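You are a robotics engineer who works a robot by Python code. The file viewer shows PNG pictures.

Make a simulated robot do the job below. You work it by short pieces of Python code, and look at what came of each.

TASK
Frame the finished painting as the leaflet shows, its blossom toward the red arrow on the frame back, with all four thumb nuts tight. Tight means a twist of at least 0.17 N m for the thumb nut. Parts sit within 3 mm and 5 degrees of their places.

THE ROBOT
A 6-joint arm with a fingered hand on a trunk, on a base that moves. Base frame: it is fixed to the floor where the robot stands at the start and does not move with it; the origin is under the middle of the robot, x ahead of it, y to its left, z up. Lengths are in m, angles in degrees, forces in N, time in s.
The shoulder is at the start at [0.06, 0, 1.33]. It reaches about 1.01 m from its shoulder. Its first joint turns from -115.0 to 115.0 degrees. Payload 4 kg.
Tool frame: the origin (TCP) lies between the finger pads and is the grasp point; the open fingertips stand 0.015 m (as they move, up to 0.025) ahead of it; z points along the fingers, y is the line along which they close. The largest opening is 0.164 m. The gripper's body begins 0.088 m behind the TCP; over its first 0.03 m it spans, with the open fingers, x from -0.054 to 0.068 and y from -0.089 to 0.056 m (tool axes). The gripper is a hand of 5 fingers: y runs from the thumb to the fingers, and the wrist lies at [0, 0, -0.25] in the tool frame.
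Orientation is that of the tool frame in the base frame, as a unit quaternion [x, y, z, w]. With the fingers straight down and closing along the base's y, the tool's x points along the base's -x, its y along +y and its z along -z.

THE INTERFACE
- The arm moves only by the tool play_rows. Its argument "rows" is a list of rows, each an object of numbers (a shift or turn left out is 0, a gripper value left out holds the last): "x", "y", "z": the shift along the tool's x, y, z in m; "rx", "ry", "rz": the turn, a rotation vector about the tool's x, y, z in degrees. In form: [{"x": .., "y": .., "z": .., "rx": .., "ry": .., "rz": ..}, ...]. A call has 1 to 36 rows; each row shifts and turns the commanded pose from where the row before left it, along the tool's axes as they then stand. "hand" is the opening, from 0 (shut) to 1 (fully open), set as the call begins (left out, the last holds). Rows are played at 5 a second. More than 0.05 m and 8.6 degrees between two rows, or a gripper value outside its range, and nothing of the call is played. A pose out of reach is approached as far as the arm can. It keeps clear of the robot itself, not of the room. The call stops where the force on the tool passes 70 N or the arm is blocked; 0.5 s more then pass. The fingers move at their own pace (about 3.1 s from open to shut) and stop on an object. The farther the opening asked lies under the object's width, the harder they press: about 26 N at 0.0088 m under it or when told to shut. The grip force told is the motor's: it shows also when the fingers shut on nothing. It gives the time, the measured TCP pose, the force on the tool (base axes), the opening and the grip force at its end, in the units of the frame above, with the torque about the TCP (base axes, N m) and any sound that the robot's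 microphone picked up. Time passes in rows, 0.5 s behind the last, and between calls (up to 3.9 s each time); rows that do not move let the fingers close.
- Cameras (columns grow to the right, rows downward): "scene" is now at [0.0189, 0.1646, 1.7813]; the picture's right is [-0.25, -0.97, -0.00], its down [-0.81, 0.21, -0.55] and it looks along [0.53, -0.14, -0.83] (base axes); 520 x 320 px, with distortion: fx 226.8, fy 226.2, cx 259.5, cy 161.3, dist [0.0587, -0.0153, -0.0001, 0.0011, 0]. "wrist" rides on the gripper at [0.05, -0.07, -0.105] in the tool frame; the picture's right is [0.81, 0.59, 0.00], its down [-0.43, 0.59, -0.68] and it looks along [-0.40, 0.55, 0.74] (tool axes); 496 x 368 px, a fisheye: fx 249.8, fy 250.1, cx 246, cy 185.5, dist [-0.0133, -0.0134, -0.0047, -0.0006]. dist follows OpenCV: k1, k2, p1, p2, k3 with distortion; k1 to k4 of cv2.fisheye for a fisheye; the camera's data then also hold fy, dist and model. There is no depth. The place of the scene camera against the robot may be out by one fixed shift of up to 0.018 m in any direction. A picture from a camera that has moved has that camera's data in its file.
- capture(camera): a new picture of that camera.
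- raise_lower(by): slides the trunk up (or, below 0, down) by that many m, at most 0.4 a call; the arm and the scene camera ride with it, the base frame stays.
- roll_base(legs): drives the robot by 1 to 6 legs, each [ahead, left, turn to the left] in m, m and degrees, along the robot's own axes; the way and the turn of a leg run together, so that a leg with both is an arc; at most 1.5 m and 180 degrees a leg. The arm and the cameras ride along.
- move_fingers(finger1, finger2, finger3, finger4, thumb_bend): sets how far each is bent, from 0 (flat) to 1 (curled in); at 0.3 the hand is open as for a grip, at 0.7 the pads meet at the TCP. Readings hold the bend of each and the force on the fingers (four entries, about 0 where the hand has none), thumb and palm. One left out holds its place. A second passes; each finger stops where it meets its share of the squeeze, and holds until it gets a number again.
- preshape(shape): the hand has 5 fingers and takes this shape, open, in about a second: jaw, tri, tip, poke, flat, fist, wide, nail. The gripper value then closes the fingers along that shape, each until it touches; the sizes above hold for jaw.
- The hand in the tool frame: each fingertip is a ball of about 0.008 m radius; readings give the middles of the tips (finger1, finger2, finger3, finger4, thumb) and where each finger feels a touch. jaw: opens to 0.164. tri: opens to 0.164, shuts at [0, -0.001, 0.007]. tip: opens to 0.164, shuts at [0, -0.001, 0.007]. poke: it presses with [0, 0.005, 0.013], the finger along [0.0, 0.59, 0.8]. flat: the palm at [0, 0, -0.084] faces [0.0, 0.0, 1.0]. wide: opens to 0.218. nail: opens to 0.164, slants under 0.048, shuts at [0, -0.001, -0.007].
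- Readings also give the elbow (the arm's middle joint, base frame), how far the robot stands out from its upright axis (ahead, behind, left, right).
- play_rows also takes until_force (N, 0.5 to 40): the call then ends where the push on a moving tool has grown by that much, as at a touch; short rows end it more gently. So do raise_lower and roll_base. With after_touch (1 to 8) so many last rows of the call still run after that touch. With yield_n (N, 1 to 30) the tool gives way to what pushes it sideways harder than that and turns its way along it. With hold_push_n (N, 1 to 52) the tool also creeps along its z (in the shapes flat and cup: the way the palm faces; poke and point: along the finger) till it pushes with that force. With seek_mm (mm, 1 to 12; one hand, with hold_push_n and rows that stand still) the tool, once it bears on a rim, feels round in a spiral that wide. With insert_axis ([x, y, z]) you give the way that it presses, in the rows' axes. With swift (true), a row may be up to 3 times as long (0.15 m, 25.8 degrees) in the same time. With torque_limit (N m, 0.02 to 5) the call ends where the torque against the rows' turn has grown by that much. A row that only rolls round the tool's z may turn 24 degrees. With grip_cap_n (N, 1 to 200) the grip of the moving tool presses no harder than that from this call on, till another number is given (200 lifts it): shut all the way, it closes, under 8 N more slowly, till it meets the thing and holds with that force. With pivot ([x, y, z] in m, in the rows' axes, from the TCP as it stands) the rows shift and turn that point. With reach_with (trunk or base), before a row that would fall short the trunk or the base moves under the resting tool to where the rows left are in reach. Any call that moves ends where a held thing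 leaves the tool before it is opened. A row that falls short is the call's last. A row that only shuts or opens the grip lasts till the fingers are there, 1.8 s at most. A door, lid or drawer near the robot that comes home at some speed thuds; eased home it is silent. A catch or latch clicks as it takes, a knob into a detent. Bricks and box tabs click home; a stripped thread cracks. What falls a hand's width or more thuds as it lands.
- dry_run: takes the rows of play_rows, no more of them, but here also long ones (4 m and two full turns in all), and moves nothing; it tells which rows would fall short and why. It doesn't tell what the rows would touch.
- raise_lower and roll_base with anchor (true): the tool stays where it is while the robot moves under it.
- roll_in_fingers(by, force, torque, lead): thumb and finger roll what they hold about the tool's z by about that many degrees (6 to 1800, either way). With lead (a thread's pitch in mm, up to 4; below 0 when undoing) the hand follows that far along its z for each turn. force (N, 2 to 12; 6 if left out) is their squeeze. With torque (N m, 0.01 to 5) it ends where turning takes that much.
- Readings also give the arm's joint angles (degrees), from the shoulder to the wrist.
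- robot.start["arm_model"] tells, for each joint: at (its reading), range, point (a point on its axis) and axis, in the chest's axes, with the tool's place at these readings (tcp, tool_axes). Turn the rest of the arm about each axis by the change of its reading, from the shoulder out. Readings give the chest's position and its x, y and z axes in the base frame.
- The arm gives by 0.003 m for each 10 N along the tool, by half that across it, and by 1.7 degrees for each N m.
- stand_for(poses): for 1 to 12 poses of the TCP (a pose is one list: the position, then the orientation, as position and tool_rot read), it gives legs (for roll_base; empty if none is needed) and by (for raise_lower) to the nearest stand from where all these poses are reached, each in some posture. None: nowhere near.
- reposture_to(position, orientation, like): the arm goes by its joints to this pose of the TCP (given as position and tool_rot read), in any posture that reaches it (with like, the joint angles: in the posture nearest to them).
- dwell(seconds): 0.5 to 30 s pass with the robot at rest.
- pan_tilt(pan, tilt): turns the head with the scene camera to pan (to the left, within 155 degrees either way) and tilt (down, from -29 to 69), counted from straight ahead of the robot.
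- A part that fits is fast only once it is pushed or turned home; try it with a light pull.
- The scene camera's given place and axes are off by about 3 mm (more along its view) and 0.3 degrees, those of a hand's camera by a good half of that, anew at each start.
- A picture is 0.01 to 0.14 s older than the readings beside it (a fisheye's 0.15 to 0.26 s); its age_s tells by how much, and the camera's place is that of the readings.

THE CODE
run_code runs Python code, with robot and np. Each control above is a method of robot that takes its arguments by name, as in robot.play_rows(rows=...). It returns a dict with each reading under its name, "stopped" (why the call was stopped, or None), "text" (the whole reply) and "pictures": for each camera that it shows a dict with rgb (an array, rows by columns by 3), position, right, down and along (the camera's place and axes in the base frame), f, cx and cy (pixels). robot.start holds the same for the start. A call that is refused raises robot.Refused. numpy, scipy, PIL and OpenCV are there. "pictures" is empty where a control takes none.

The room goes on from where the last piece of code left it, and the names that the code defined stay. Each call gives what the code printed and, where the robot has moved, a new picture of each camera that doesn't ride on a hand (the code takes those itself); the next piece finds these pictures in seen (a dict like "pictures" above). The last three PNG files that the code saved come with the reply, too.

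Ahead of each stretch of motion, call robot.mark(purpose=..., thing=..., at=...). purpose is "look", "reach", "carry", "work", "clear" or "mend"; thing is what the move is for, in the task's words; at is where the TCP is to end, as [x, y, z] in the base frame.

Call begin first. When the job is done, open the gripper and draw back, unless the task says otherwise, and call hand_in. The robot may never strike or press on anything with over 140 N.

Request:
begin()

```text
The code runs in /workdir/runs/start0.
clock: 0.0
position: [0.3341, -0.3552, 1.1394]
tool_rot: [0.0, 1.0, 0.0, 0.0]
ft_force: [0.8, -0.6, -0.5]
ft_torque: [0.0, -0.01, 0.0]
width: 0.1638
gripper_force: 0.0
shape: jaw
bend: [0.3, 0.3, 0.3, 0.3, 0.3]
finger forces: [0.0, 0.0, 0.0, 0.0, 0.0, 0.0]
fingertips: [[0.0848, -0.0283, 0.0079], [0.0528, 0.0727, 0.0066], [-0.0531, 0.0729, 0.0074], [-0.0849, -0.0278, 0.0071], [0.0002, -0.0898, 0.0074]]
joint angles: [52.3, 17.0, 0.0, 119.2, 0.0, 43.8, -142.3]
elbow: [0.1443, -0.1145, 1.6533]
trunk travel left (down, up): [-0.858, 0.132]
robot x, y, heading: [0.0023, 0.0014, 0.0]
stands out: [0.431, 0.308, 0.308, 0.454]
chest position: [0.0017, -0.0007, 1.3295]
chest axes: [[1.0, 0.0, -0.0006], [0.0, 1.0, 0.0004], [0.0006, -0.0004, 1.0]]
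head pan, tilt: [-14.6, 56.6]
at 0 s; pictures: scene
```

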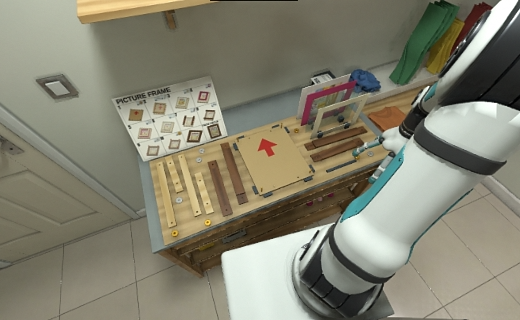

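```python
import numpy as np, cv2
from PIL import Image
print({k:(v if k!='pictures' else {c:{kk:vv for kk,vv in d.items() if kk!='rgb'} for c,d in v.items()}) for k,v in robot.start.items()})
r=robot.capture(camera='scene')
print(r.keys())
def up(rgb,name,box=None,s=3):
    im=Image.fromarray(rgb)
    if box: im=im.crop(box)
    im=im.resize((int(im.width*s),int(im.height*s)),Image.LANCZOS); im.save(name)
p=r['pictures']['scene']
up(p['rgb'],'s0.png',None,3)
r2=robot.capture(camera='wrist')
w=r2['pictures']['wrist']
up(w['rgb'],'w0.png',None,3)
print({k:v for k,v in w.items() if k!='rgb'})
```

```text
{'stopped': None, 'text': 'clock: 0.0\nposition: [0.3341, -0.3552, 1.1394]\ntool_rot: [0.0, 1.0, 0.0, 0.0]\nft_force: [0.8, -0.6, -0.5]\nft_torque: [0.0, -0.01, 0.0]\nwidth: 0.1638\ngripper_force: 0.0\nshape: jaw\nbend: [0.3, 0.3, 0.3, 0.3, 0.3]\nfinger forces: [0.0, 0.0, 0.0, 0.0, 0.0, 0.0]\nfingertips: [[0.0848, -0.0283, 0.0079], [0.0528, 0.0727, 0.0066], [-0.0531, 0.0729, 0.0074], [-0.0849, -0.0278, 0.0071], [0.0002, -0.0898, 0.0074]]\njoint angles: [52.3, 17.0, 0.0, 119.2, 0.0, 43.8, -142.3]\nelbow: [0.1443, -0.1145, 1.6533]\ntrunk travel left (down, up): [-0.858, 0.132]\nrobot x, y, heading: [0.0023, 0.0014, 0.0]\nstands out: [0.431, 0.308, 0.308, 0.454]\nchest position: [0.0017, -0.0007, 1.3295]\nchest axes: [[1.0, 0.0, -0.0006], [0.0, 1.0, 0.0004], [0.0006, -0.0004, 1.0]]\nhead pan, tilt: [-14.6, 56.6]', 'clock': 0.0, 'position': [0.3341, -0.3552, 1.1394], 'tool_rot': [0.0, 1.0, 0.0, 0.0], 'ft_force': [0.8, -0.6, -0.5], 'ft_torque': [0.0, -0.01, 0.0], 'width': 0.1638, 'gripper_force': 0.0, 'shape': 'jaw', 'bend': [0.3, 0.3, 0.3, 0.3, 0.3], 'finger forces': [0.0, 0.0, 0.0, 0.0, 0.0, 0.0], 'fingertips': [[0.0848, -0.0283, 0.0079], [0.0528, 0.0727, 0.0066], [-0.0531,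 0.0729, 0.0074], [-0.0849, -0.0278, 0.0071], [0.0002, -0.0898, 0.0074]], 'joint angles': [52.3, 17.0, 0.0, 119.2, 0.0, 43.8, -142.3], 'elbow': [0.1443, -0.1145, 1.6533], 'trunk travel left (down, up)': [-0.858, 0.132], 'robot x, y, heading': [0.0023, 0.0014, 0.0], 'stands out': [0.431, 0.308, 0.308, 0.454], 'chest position': [0.0017, -0.0007, 1.3295], 'chest axes': [[1.0, 0.0, -0.0006], [0.0, 1.0, 0.0004], [0.0006, -0.0004, 1.0]], 'head pan, tilt': [-14.6, 56.6], 'pictures': {'scene': {'position': array([0.0189, 0.1646, 1.7813]), 'right': array([-2.514e-01, -9.679e-01, -2.000e-04]), 'down': array([-0.8081,  0.21  , -0.5503]), 'along': array([ 0.5327, -0.1382, -0.835 ]), 'f': 226.8, 'cx': 259.5, 'cy': 161.3, 'fy': 226.2, 'dist': array([ 0.0587, -0.0153, -0.0001,  0.0011,  0.    ]), 'model': 'radial', 'age_s': 0.024}, 'wrist': {'position': array([ 0.2849, -0.4233,  1.2458]), 'right': array([-8.097e-01,  5.868e-01, -6.000e-04]), 'down': array([0.4318, 0.5965, 0.6765]), 'along': array([ 0.3973,  0.5476, -0.7364]), 'f': 249.8, 'cx': 246.0, 'cy': 185.5, 'fy': 250.1, 'dist': array([-0.0133, -0.0134, -0.0047, -0.0006]), 'model': 'fisheye', 'age_s': 0.181}}, 'arm_model': {'at': [52.3, 16.98, 0.0, 119.2, -0.01, 43.81, -142.3], 'range': [[-112.0, 112.0], [-18.0, 155.0], [0.0, 0.0], [2.0, 147.0], [-164.0, 164.0], [-81.0, 81.0], [-172.0, 172.0]], 'point': [[0.0592, 0.0005, -0.0996], [0.0592, 0.0005, 0.0004], [0.078, -0.0239, 0.1016], [0.1448, -0.1104, 0.3265], [0.2168, -0.2035, 0.2602], [0.3332, -0.3541, 0.062], [0.3333, -0.3542, -0.008]], 'axis': [[0.0006, -0.0004, -1.0], [0.7913, 0.6115, 0.0002], [0.0, 0.0, 0.0], [0.7913, 0.6115, 0.0002], [0.4238, -0.5481, -0.7211], [0.7912, 0.6116, 0.0002], [0.0006, -0.0005, -1.0]], 'slides': [False, False, False, False, False, False, False], 'tcp':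 [0.3334, -0.3543, -0.1881], 'tool_axes': [[-1.0, 0.0, -0.0006], [0.0, 1.0, -0.0005], [0.0006, -0.0005, -1.0]]}}
dict_keys(['stopped', 'text', 'taken', 'pictures'])
{'position': array([ 0.2849, -0.4233,  1.2458]), 'right': array([-8.097e-01,  5.868e-01, -6.000e-04]), 'down': array([0.4318, 0.5965, 0.6765]), 'along': array([ 0.3973,  0.5476, -0.7364]), 'f': 249.8, 'cx': 246.0, 'cy': 185.5, 'fy': 250.1, 'dist': array([-0.0133, -0.0134, -0.0047, -0.0006]), 'model': 'fisheye', 'age_s': 0.181}
at 0 s; pictures: s0.png, w0.png
```

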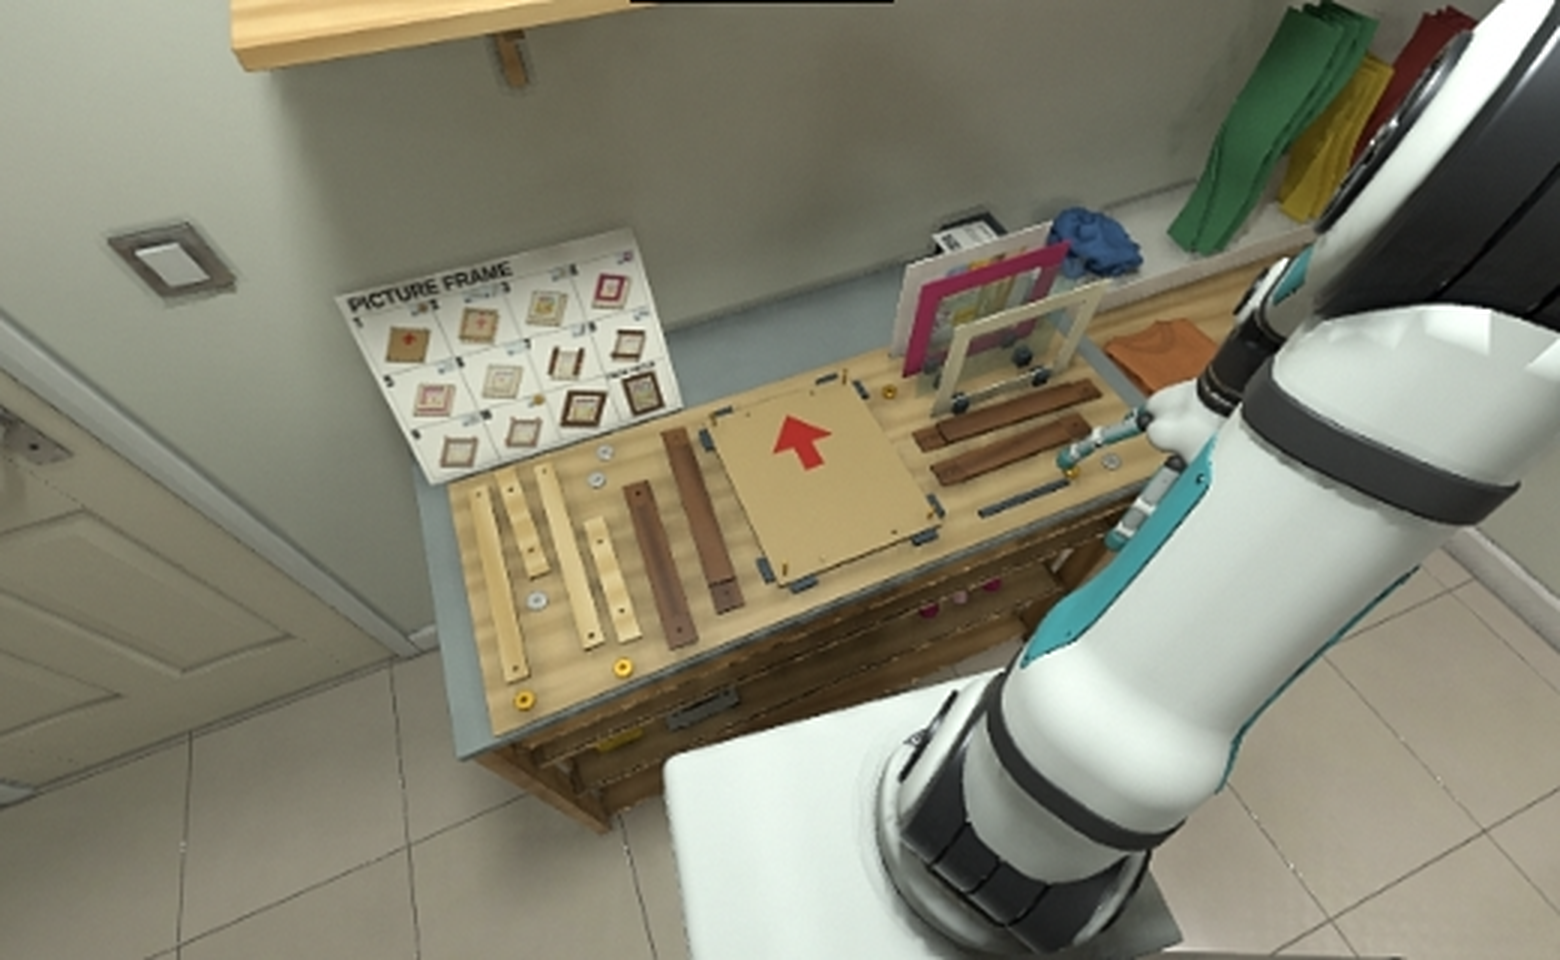

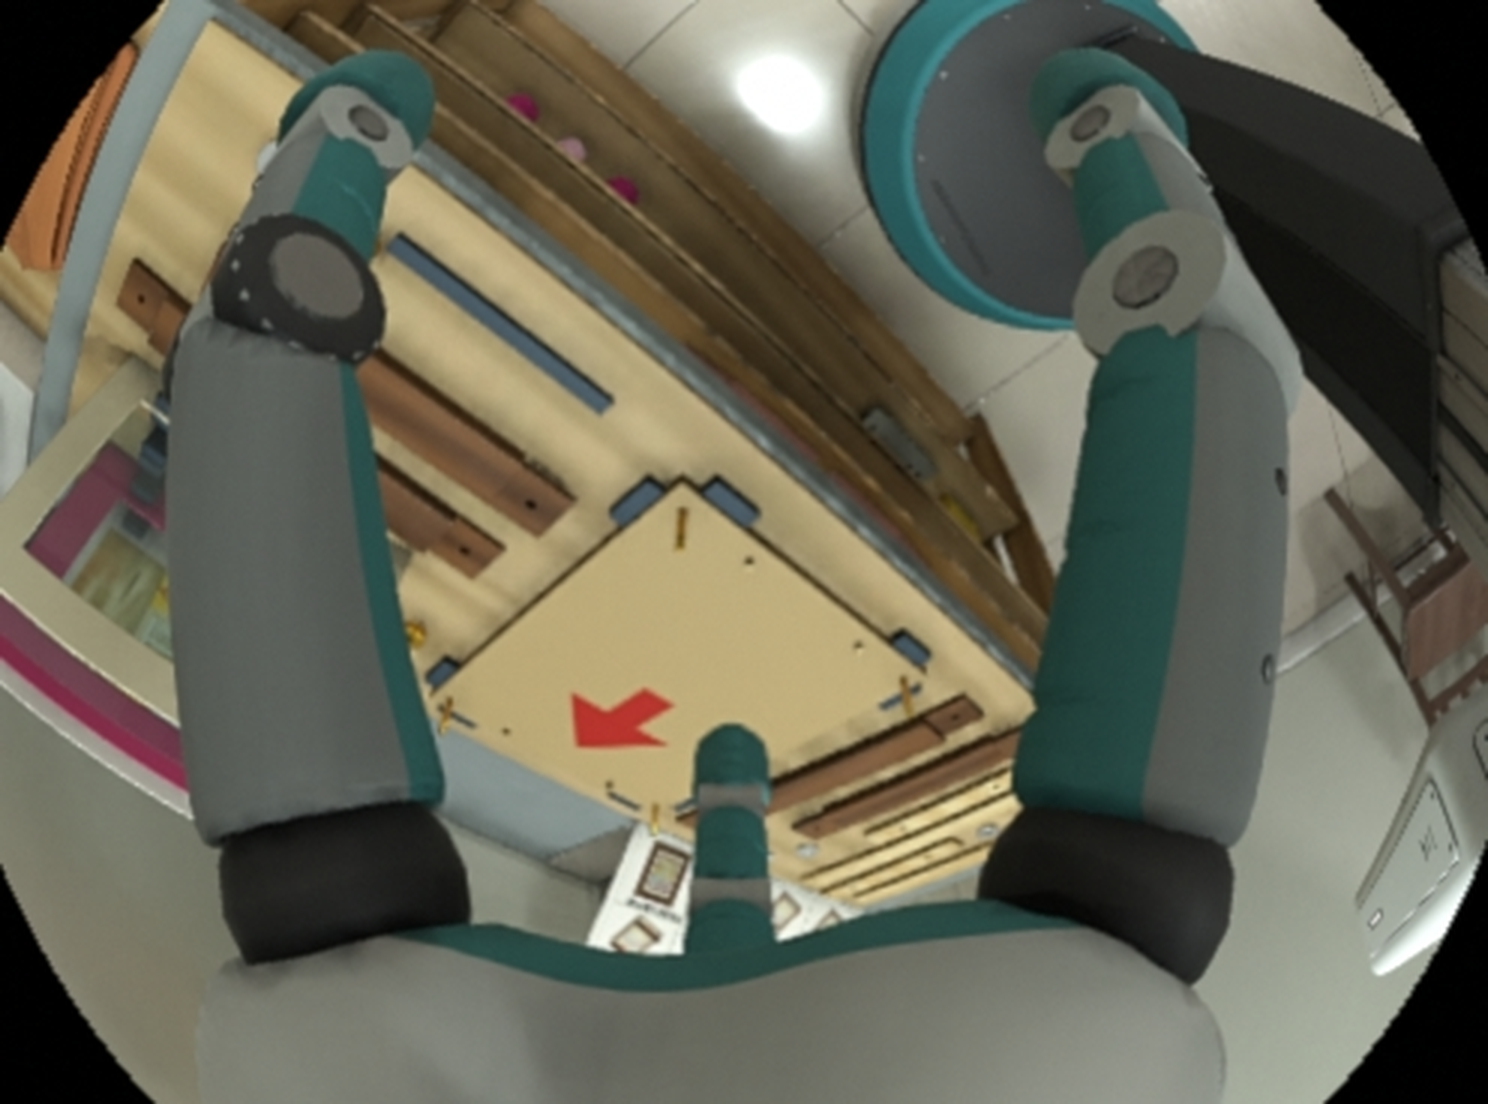

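```python
def avg(cam,n=6):
    ps=[robot.capture(camera=cam)['pictures'][cam] for i in range(n)]
    d=dict(ps[-1]); d['rgb']=np.mean([q['rgb'].astype(float) for q in ps],0).round().astype(np.uint8); return d
S0=avg('scene',8); W0=avg('wrist',4)
up(S0['rgb'],'a.png',(105,70,235,170),11)
up(S0['rgb'],'b.png',(135,110,330,260),8)
up(S0['rgb'],'c.png',(280,60,410,190),10)
```

```text
at 0 s; pictures: a.png, b.png, c.png
```

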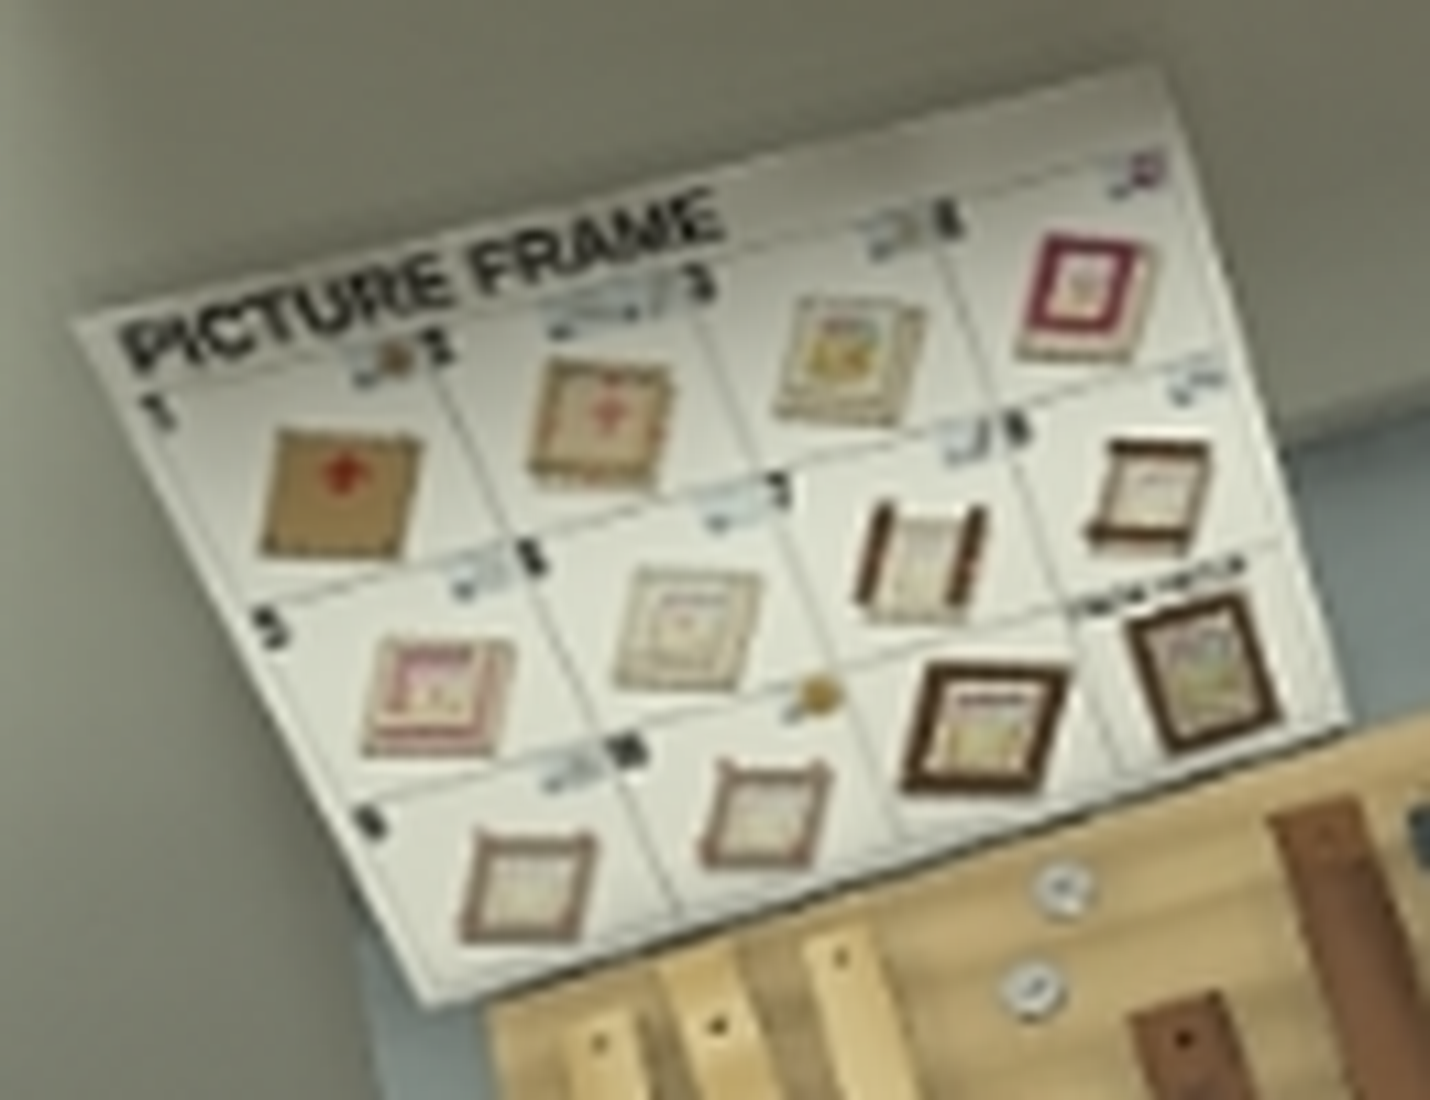

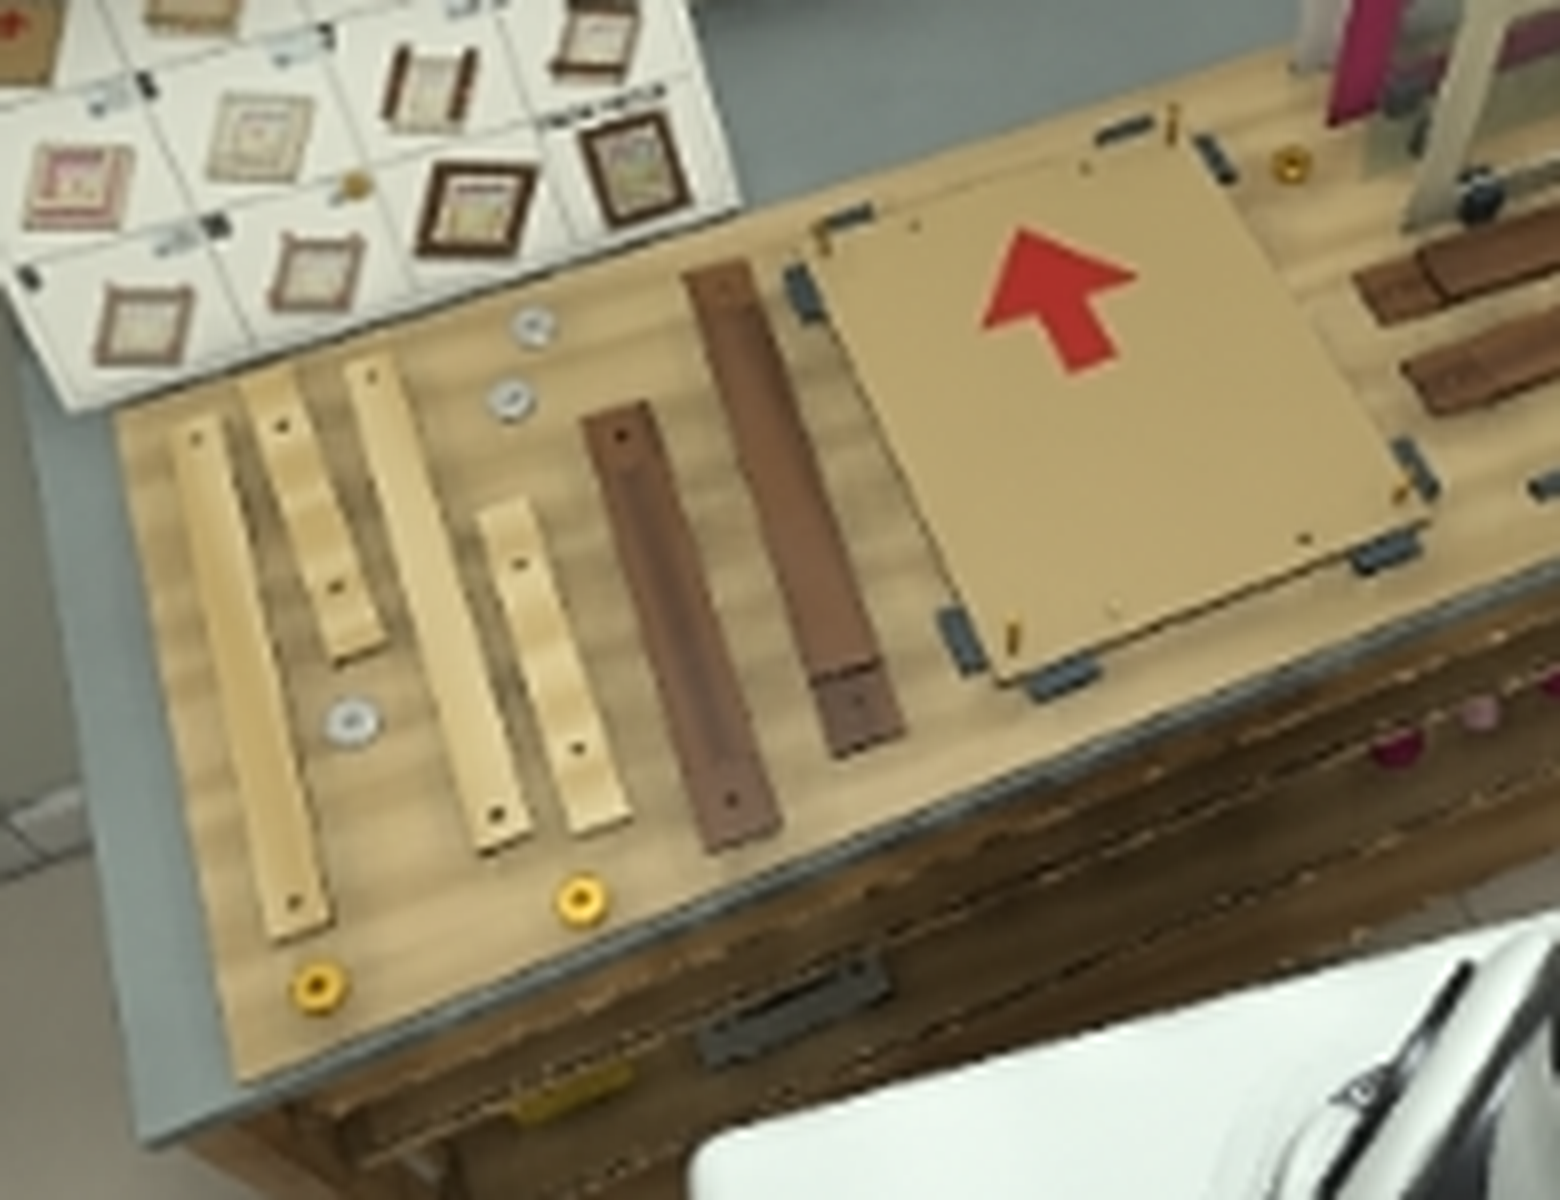

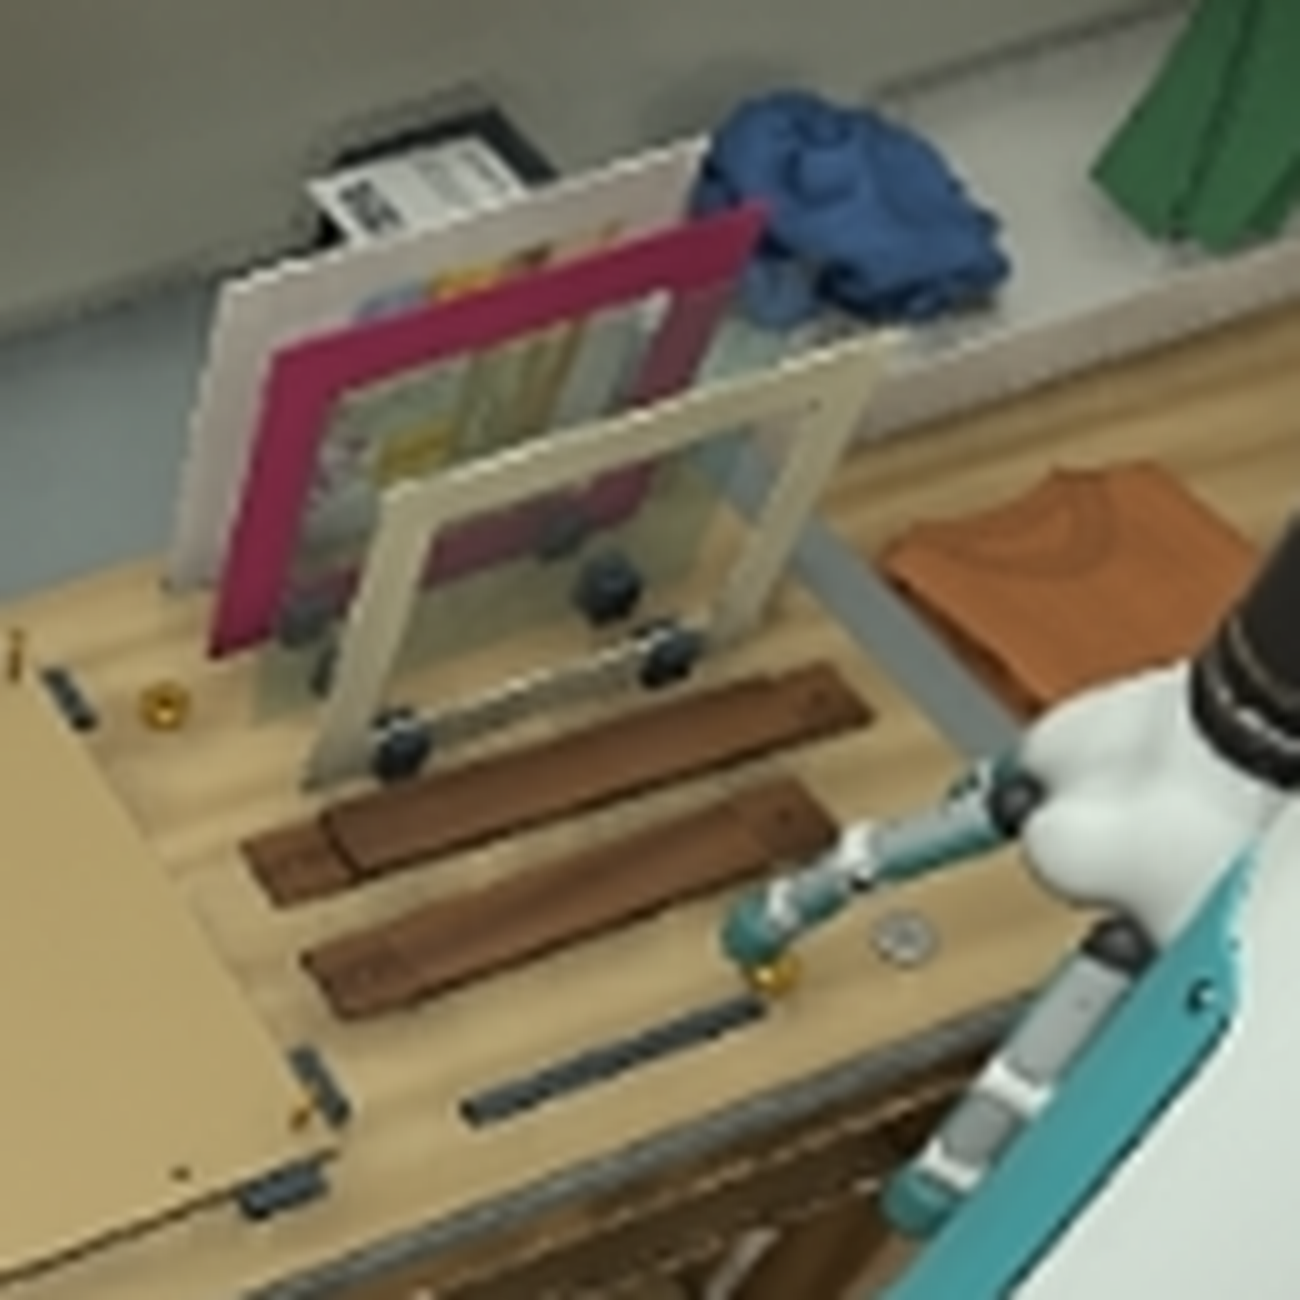

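```python
from scipy.spatial.transform import Rotation as Rot
from scipy.optimize import least_squares
np.set_printoptions(precision=4,suppress=True,linewidth=150)
def camR(c):
    M=np.array([c['right'],c['down'],c['along']],float)
    U,_,Vt=np.linalg.svd(M); return U@Vt
def proj(c,P):
    P=np.atleast_2d(np.array(P,float)); X=(P-c['position'])@camR(c).T
    k=c['dist']
    if c['model']=='fisheye':
        r=np.hypot(X[:,0],X[:,1])+1e-12; th=np.arctan2(r,X[:,2])
        td=th*(1+k[0]*th**2+k[1]*th**4+k[2]*th**6+k[3]*th**8)
        x=X[:,0]/r*td; y=X[:,1]/r*td
    else:
        a=X[:,0]/X[:,2]; b=X[:,1]/X[:,2]; r2=a*a+b*b
        g=1+k[0]*r2+k[1]*r2**2+k[4]*r2**3
        x=a*g+2*k[2]*a*b+k[3]*(r2+2*a*a); y=b*g+k[2]*(r2+2*b*b)+2*k[3]*a*b
    return np.stack([c['f']*x+c['cx'],c['fy']*y+c['cy']],1)
def ray(c,uv):
    u,v=uv; x=(u-c['cx'])/c['f']; y=(v-c['cy'])/c['fy']; k=c['dist']
    if c['model']=='fisheye':
        td=np.hypot(x,y)+1e-12; th=td
        for i in range(30): th=td/(1+k[0]*th**2+k[1]*th**4+k[2]*th**6+k[3]*th**8)
        d=np.array([x/td*np.sin(th),y/td*np.sin(th),np.cos(th)])
    else:
        a,b=x,y
        for i in range(30):
            r2=a*a+b*b; g=1+k[0]*r2+k[1]*r2**2+k[4]*r2**3
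            a,b=(x-2*k[2]*a*b-k[3]*(r2+2*a*a))/g,(y-k[2]*(r2+2*b*b)-2*k[3]*a*b)/g
        d=np.array([a,b,1.]); d/=np.linalg.norm(d)
    return camR(c).T@d
def onz(c,uv,z):
    d=ray(c,uv); return c['position']+d*(z-c['position'][2])/d[2]
def tri(obs):
    A=np.zeros((3,3)); b=np.zeros(3)
    for c,uv in obs:
        d=ray(c,uv); M=np.eye(3)-np.outer(d,d); A+=M; b+=M@c['position']
    P=np.linalg.solve(A,b)
    return P,[round(float(np.linalg.norm(np.cross(P-c['position'],ray(c,uv)))),4) for c,uv in obs]
def U(px,py,box=(0,0),s=3): return (box[0]+(px+.5)/s-.5, box[1]+(py+.5)/s-.5)
bb=(135,110)
for n,a,b in [('arrow tip',(1022,226),(577,747)),('arrow r',(1138,275),(571,694)),('arrow l',(980,328),(667,743)),('pin near right',(1304,539),(749,561)),('pin far right',(1086,168),(506,731)),('corner nr',(1430,522),(683,482))]:
    print(n,tri([(S0,U(*a,bb,8)),(W0,U(*b))]))
```

```text
arrow tip (array([ 0.7446, -0.0391,  0.869 ]), [0.0051, 0.0051])
arrow r (array([ 0.6886, -0.1005,  0.8683]), [0.0058, 0.0058])
arrow l (array([0.6745, 0.0071, 0.8646]), [0.0045, 0.0045])
pin near right (array([ 0.4804, -0.1358,  0.8661]), [0.005, 0.005])
pin far right (array([ 0.7835, -0.0939,  0.8682]), [0.0061, 0.0061])
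corner nr (array([ 0.4766, -0.2126,  0.8607]), [0.0059, 0.0059])
at 0 s; pictures: none, as the robot has not moved
```

```python
def ortho(c,z,xr,yr,res=0.001,name=None,grid=0.05,marks=None,gain=1.0):
    xs=np.arange(xr[1],xr[0],-res); ys=np.arange(yr[1],yr[0],-res)
    Y,X=np.meshgrid(ys,xs)
    uv=proj(c,np.stack([X.ravel(),Y.ravel(),np.full(X.size,z)],1)).astype(np.float32)
    im=cv2.remap(c['rgb'],uv[:,0].reshape(X.shape),uv[:,1].reshape(X.shape),cv2.INTER_CUBIC)
    if gain!=1: im=np.clip(im*gain,0,255).astype(np.uint8)
    im=np.ascontiguousarray(im)
    if grid:
        for x in np.arange(np.ceil(xr[0]/grid)*grid,xr[1],grid):
            r=int(round((xr[1]-x)/res)); cv2.line(im,(0,r),(12,r),(255,0,0),1); cv2.putText(im,'%.3f'%x,(14,r+4),0,0.45,(255,0,0),1,cv2.LINE_AA)
            for y in np.arange(np.ceil(yr[0]/grid)*grid,yr[1],grid):
                cc=int(round((yr[1]-y)/res)); cv2.drawMarker(im,(cc,r),(0,0,255),cv2.MARKER_CROSS,5,1)
        for y in np.arange(np.ceil(yr[0]/grid)*grid,yr[1],grid):
            cc=int(round((yr[1]-y)/res)); cv2.line(im,(cc,0),(cc,12),(255,0,0),1); cv2.putText(im,'%.3f'%y,(cc-22,26),0,0.45,(255,0,0),1,cv2.LINE_AA)
    if marks is not None:
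        for m in marks:
            cv2.drawMarker(im,(int(round((yr[1]-m[1])/res)),int(round((xr[1]-m[0])/res))),(0,255,0),cv2.MARKER_TILTED_CROSS,9,1)
    if name: Image.fromarray(im).save(name)
    return im
_=ortho(S0,0.86,(0.35,1.1),(-0.7,0.5),0.0007,'a.png',0.1)
_=ortho(W0,0.86,(0.35,1.1),(-0.7,0.5),0.0007,'b.png',0.1)
```

```text
at 0 s; pictures: a.png, b.png
```

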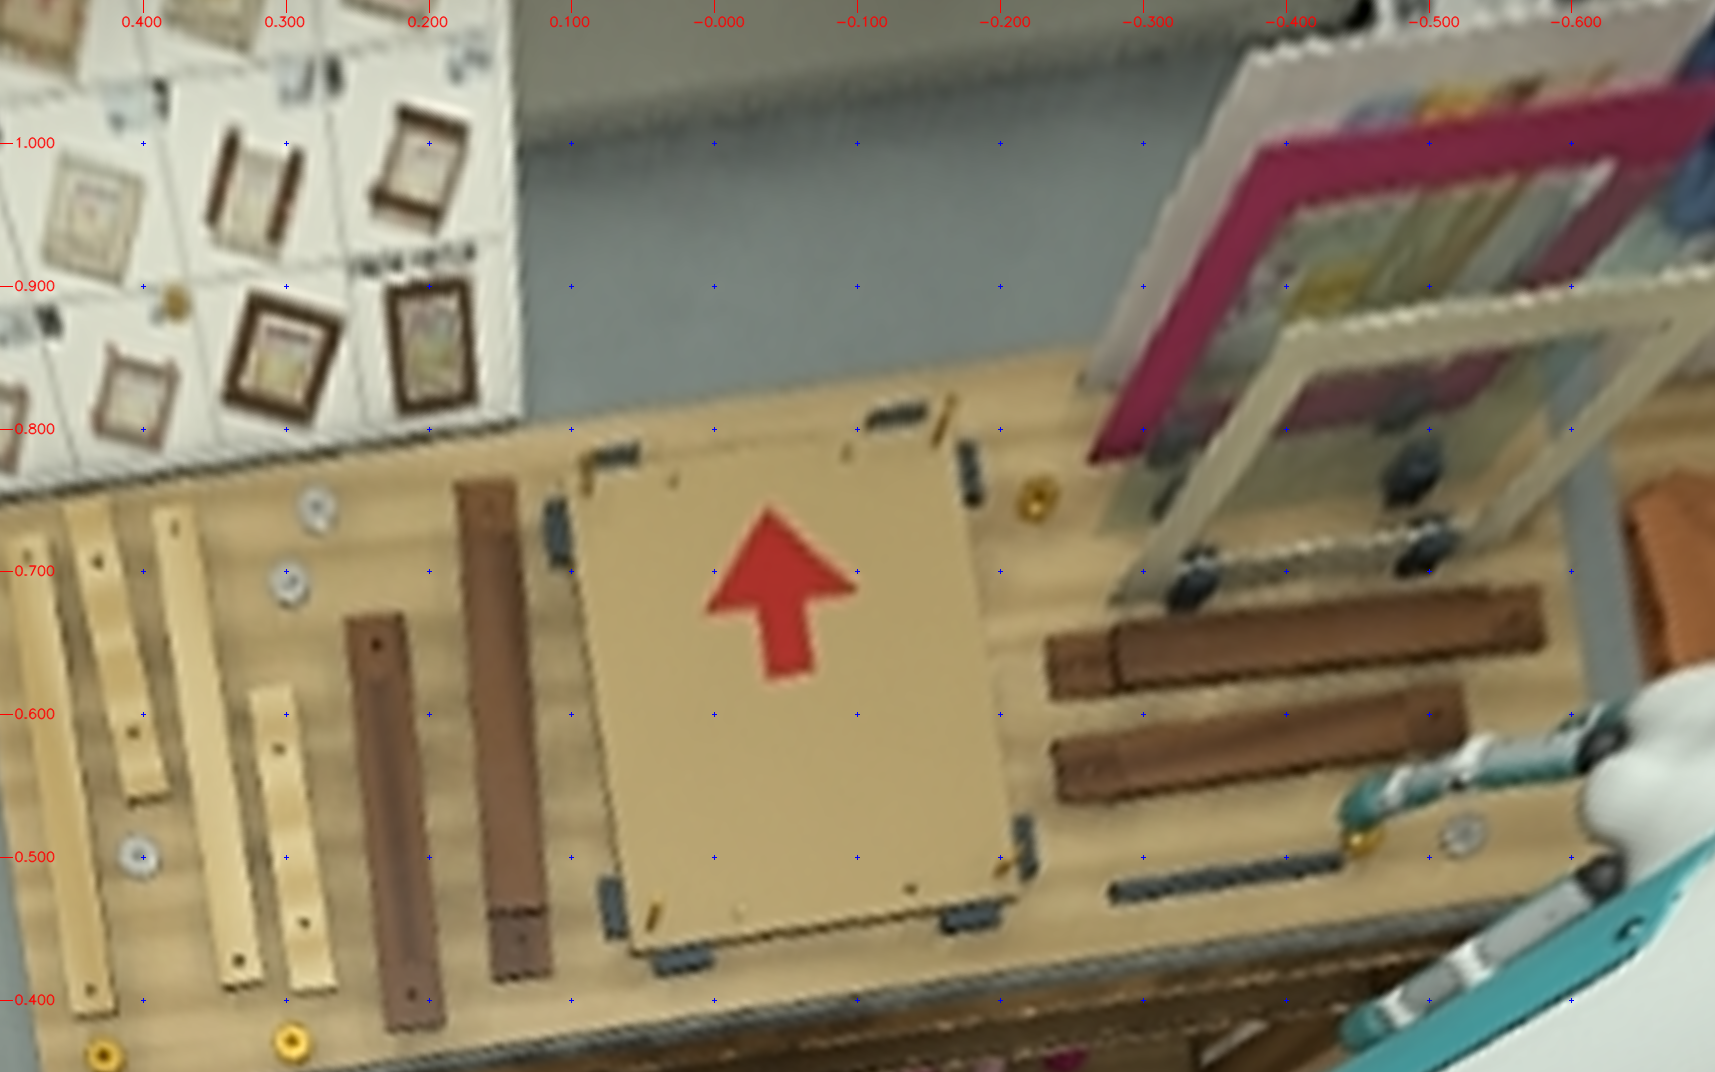

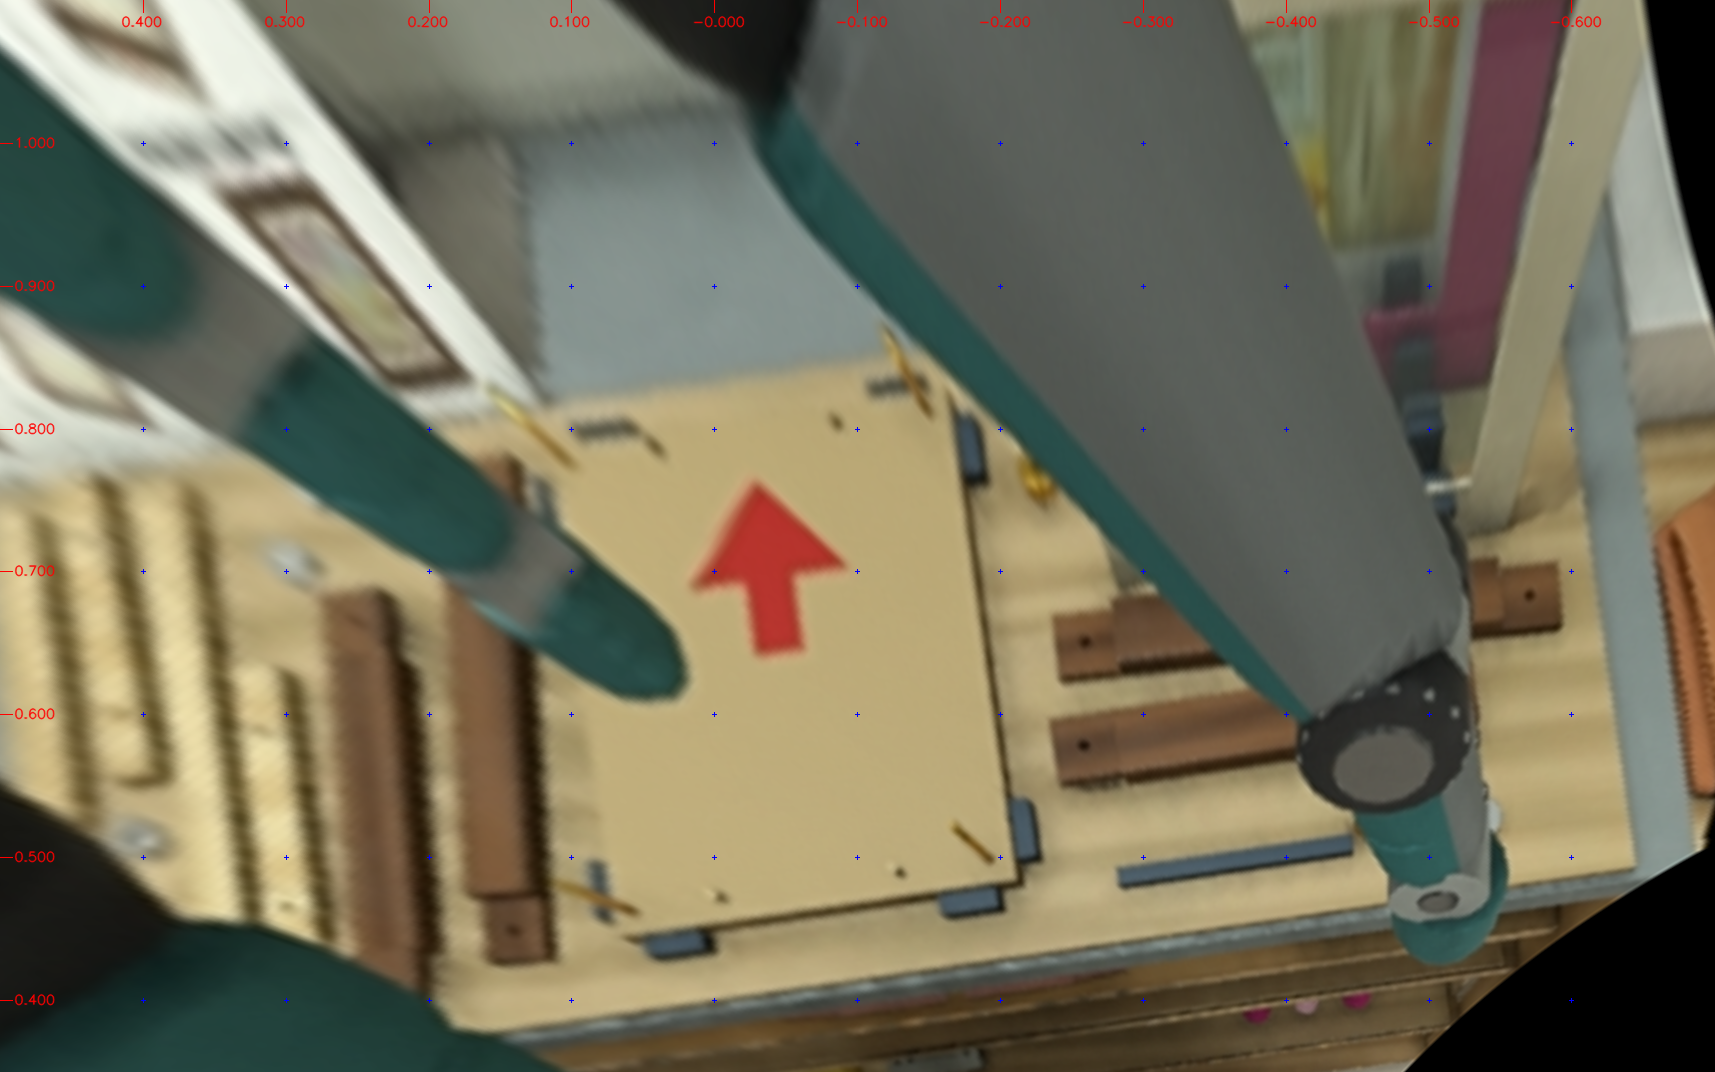

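```python
print('leg foot',onz(S0,U(607,832),0), 'right leg foot(w)', onz(W0,U(1050,600),0))
print('top corners',onz(S0,U(143,1148,bb,8),0.855),onz(S0,U(1560,540,bb,8),0.855))
print('wall/floor',onz(S0,U(425,650),0))
print('shelf',[onz(S0,U(245,70),z) for z in (1.3,1.4,1.5)], 'bracket',[onz(S0,U(520,88),z) for z in (1.2,1.3,1.4)])
AM=robot.start['arm_model']
def fk(q,chest=None):
    # returns tcp,R,points in chest axes
    T=np.eye(4); pts=[]
    for i in range(7):
        p=np.array(AM['point'][i]); a=np.array(AM['axis'][i])
        pts.append((T@np.r_[p,1])[:3])
        if np.linalg.norm(a)<.5: continue
        Rm=Rot.from_rotvec(a/np.linalg.norm(a)*np.radians(q[i]-AM['at'][i])).as_matrix()
        Ti=np.eye(4); Ti[:3,:3]=Rm; Ti[:3,3]=p-Rm@p; T=T@Ti
    return (T@np.r_[AM['tcp'],1])[:3], T[:3,:3]@np.array(AM['tool_axes']).T, np.array(pts)
def ik(P,Rm,chest,q0=None,head=0):
    Rc=Rot.from_euler('z',head,degrees=True).as_matrix()
    Pc=Rc.T@(np.array(P)-chest); Rr=Rc.T@Rm
    q0=np.array(AM['at'] if q0 is None else q0,float); idx=[0,1,3,4,5,6]
    def f(x):
        q=np.zeros(7); q[idx]=x; p,R_,_=fk(q)
        return np.r_[(p-Pc),0.3*Rot.from_matrix(R_@Rr.T).as_rotvec()]
    s=least_squares(f,q0[idx],x_scale=50.); q=np.zeros(7); q[idx]=s.x
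    rg=np.array(AM['range']); ok=np.linalg.norm(s.fun)<1e-3 and np.all(q>=rg[:,0]-1e-6) and np.all(q<=rg[:,1]+1e-6)
    return q.round(1),ok,round(float(np.linalg.norm(s.fun)),4),(Rc@fk(q)[2][3]+chest).round(3)
R0=Rot.from_quat([0,1,0,0]).as_matrix()
def Rz(a): return Rot.from_euler('z',a,degrees=True).as_matrix()
def Rax(ax,a): ax=np.array(ax,float); return Rot.from_rotvec(ax/np.linalg.norm(ax)*np.radians(a)).as_matrix()
def Rd(yaw): return Rz(yaw)@R0
for ch in [np.array([0,0,1.33]),np.array([0.06,0,1.30]),np.array([0.07,-0.1,1.28])]:
    print(ch)
    for n,P,y in [('strip L',(0.56,0.46,0.87),7),('short',(0.65,0.42,0.87),7),('nut',(0.37,0.43,0.87),7),('post fr',(0.805,-0.15,0.9),7),('post fl',(0.775,0.095,0.9),7),('rail r',(0.66,-0.42,0.87),-83),('paint',(0.85,-0.39,1.05),-83)]:
        print('  ',n,ik(P,Rd(y),ch))
```

```text
leg foot [0.3213 0.4999 0.    ] right leg foot(w) [0.4015 1.0865 0.    ]
top corners [0.3067 0.5112 0.855 ] [ 0.4428 -0.2817  0.855 ]
wall/floor [ 0.8816  0.9178 -0.    ]
shelf [array([1.1471, 0.6078, 1.3   ]), array([0.9127, 0.5157, 1.4   ]), array([0.6783, 0.4236, 1.5   ])] bracket [array([1.2347, 0.2797, 1.2   ]), array([1.0255, 0.2599, 1.3   ]), array([0.8164, 0.2401, 1.4   ])]
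[0.   0.   1.33]
   strip L (array([-42.5,  78.6,   0. ,  53.5,   0. ,  47.9, -54.5]), np.True_, 0.0, array([0.32 , 0.24 , 1.362]))
   short (array([-35.4,  91.8,   0. ,  26.9,   0. ,  61.3, -61.6]), np.True_, 0.0, array([0.346, 0.204, 1.28 ]))
   nut (array([-54.1,  60.3,   0. ,  95. ,   0.1,  24.7, -43. ]), np.True_, 0.0, array([0.25 , 0.265, 1.471]))
   post fr (array([  11.4,   97.2,    0. ,   11.8,    0. ,   69.1, -108.4]), np.False_, 0.0163, array([ 0.398, -0.068,  1.248]))
   post fl (array([ -7.5,  84.8,   0. ,  36. ,   0. ,  59.2, -89.5]), np.True_, 0.0, array([0.411, 0.047, 1.324]))
   rail r (array([ 35. ,  99.8,   0. ,  11.8,  -0. ,  68.3, -42. ]), np.False_, 0.0015, array([ 0.339, -0.195,  1.232]))
   paint (array([ 26.3,  86.1,   0. ,  11.8,   0. ,  70.8, -33.3]), np.False_, 0.0937, array([ 0.377, -0.157,  1.315]))
[0.06 0.   1.3 ]
   strip L (array([-46.2,  67.7,   0. ,  71.1,   0.1,  41.2, -50.9]), np.True_, 0.0, array([0.355, 0.247, 1.399]))
   short (array([-38.3,  73.9,   0. ,  58.1,   0. ,  48.1, -58.7]), np.True_, 0.0, array([0.393, 0.217, 1.361]))
   nut (array([ 120.3,  -66.2,    0. ,  279.6, -179.9,   33.5,  -37.3]), np.False_, 0.0, array([0.274, 0.266, 1.479]))
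   post fr (array([  12.4,   75.1,    0. ,   50.6,    0. ,   54.4, -109.4]), np.True_, 0.0, array([ 0.462, -0.075,  1.354]))
   post fl (array([ -8.2,  67.7,   0. ,  65.5,   0. ,  46.8, -88.8]), np.True_, 0.0, array([0.457, 0.049, 1.398]))
   rail r (array([ 37.9,  75.5,   0. ,  54.8,  -0. ,  49.8, -44.9]), np.True_, 0.0, array([ 0.396, -0.215,  1.351]))
   paint (array([ 28.1,  83.9,   0. ,  11.8,   0. ,  78. , -35.1]), np.False_, 0.052, array([ 0.432, -0.167,  1.3  ]))
[ 0.07 -0.1   1.28]
   strip L (array([-52.4,  77.3,   0. ,  47.7,   0. ,  55. , -44.6]), np.True_, 0.0, array([0.344, 0.18 , 1.32 ]))
   short (array([-44.9,  87. ,   0. ,  28.7,   0. ,  64.3, -52.1]), np.True_, 0.0, array([0.38 , 0.151, 1.26 ]))
   nut (array([ 114.4,  -71.1,    0. ,  296.5, -179.9,   45.4,  -31.5]), np.False_, 0.0, array([0.262, 0.193, 1.432]))
   post fr (array([   4.3,   67.8,    0. ,   61.8,    0. ,   50.4, -101.3]), np.True_, 0.0, array([ 0.47 , -0.125,  1.378]))
   post fl (array([-16.8,  67.3,   0. ,  62.9,   0. ,  49.9, -80.3]), np.True_, 0.0, array([ 0.455, -0.001,  1.381]))
   rail r (array([ 31.1,  63. ,   0. ,  77.4,  -0. ,  39.7, -38.1]), np.True_, 0.0, array([ 0.413, -0.271,  1.406]))
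   paint (array([ 21.9,  82.3,   0. ,  11.8,   0. ,  84.4, -29. ]), np.False_, 0.0126, array([ 0.458, -0.232,  1.289]))
at 0 s; pictures: none, as the robot has not moved
```

```python
LOG=[]; ST={}
def note(r,show=True):
    ST.update({k:v for k,v in r.items() if k!='pictures'}); LOG.append({k:v for k,v in r.items() if k!='pictures'})
    if show:
        Rm=Rot.from_quat(r['tool_rot']).as_matrix()
        print('t=%.1f'%r['clock'],'P',r['position'],'z',Rm[:,2].round(3),'y',Rm[:,1].round(3),'F',r['ft_force'],'T',r['ft_torque'],'w',r['width'],'g',r['gripper_force'],'stop',r['stopped'])
        known=('clock','position','tool_rot','ft_force','ft_torque','width','gripper_force','shape','bend','finger forces','fingertips','joint angles','elbow','trunk travel','robot x','stands out','chest','head pan')
        for l in r['text'].split('\n'):
            if not l.startswith(known): print('   >',l)
    return r
note(robot.start,False)
robot.mark(purpose='reach',thing='spacer strips of the frame (stand within reach)',at=[0.389,-0.387,1.139])
r=note(robot.roll_base(legs=[[0.055,-0.032,0]]))
print(r['text'])
S1=avg('scene',6); W1=avg('wrist',4)
print(S1['position'],W1['position'])
```

```text
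t=1.5 P [0.3914, -0.3878, 1.14] z [-0.002  0.002 -1.   ] y [0.    1.    0.002] F [0.3, -0.7, -0.2] T [0.0, -0.02, 0.0] w 0.1638 g 0.0 stop None
clock: 1.5
position: [0.3914, -0.3878, 1.14]
tool_rot: [0.0, 1.0, 0.001, -0.001]
ft_force: [0.3, -0.7, -0.2]
ft_torque: [0.0, -0.02, 0.0]
width: 0.1638
gripper_force: 0.0
shape: jaw
bend: [0.3, 0.3, 0.3, 0.3, 0.3]
finger forces: [0.1, 0.0, 0.0, 0.1, 0.0, 0.0]
fingertips: [[0.0848, -0.0283, 0.0079], [0.0528, 0.0727, 0.0066], [-0.0531, 0.0729, 0.0074], [-0.0849, -0.0278, 0.0071], [0.0002, -0.0898, 0.0074]]
joint angles: [52.3, 17.0, 0.0, 119.1, 0.0, 43.9, -142.2]
elbow: [0.2018, -0.1411, 1.6604]
trunk travel left (down, up): [-0.858, 0.132]
robot x, y, heading: [0.0599, -0.034, -0.4]
stands out: [0.432, 0.342, 0.308, 0.454]
chest position: [0.0561, -0.0333, 1.3287]
chest axes: [[1.0, 0.0, -0.0012], [0.0, 1.0, 0.0007], [0.0012, -0.0007, 1.0]]
head pan, tilt: [-14.6, 56.6]
[0.0748 0.1319 1.7813] [ 0.3407 -0.4566  1.2459]
at 1 s; pictures: scene
```

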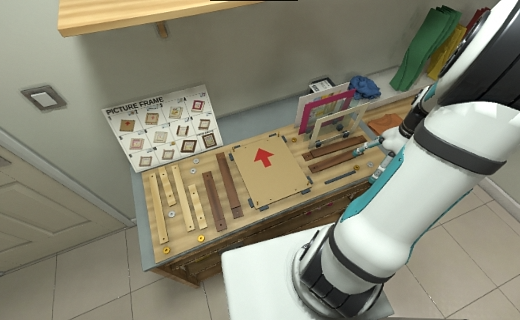

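```python
ab=(105,70)
bl=onz(S0,U(425,1010,ab,11),0.857); br=onz(S0,U(1352,725,ab,11),0.857)
e=(br-bl)/np.linalg.norm(br-bl)
def onplane(c,uv,P0,n):
    d=ray(c,uv); return c['position']+d*((P0-c['position'])@n)/(d@n)
tl=onplane(S0,U(68,318,ab,11),bl,e); tr=onplane(S0,U(1160,62,ab,11),br,e)
print(bl,br,tl,tr,np.linalg.norm(br-bl),np.linalg.norm(tl-bl),np.linalg.norm(tr-br))
up(S0['rgb'],'a.png',(50,0,230,50),8); up(S1['rgb'],'b.png',(50,0,230,50),8)
```

```text
[0.7492 0.5545 0.857 ] [0.8093 0.134  0.857 ] [0.9024 0.5763 1.1182] [0.9641 0.1561 1.1161] 0.4247414457901472 0.30355296669868825 0.30258243549283376
at 1 s; pictures: a.png, b.png
```

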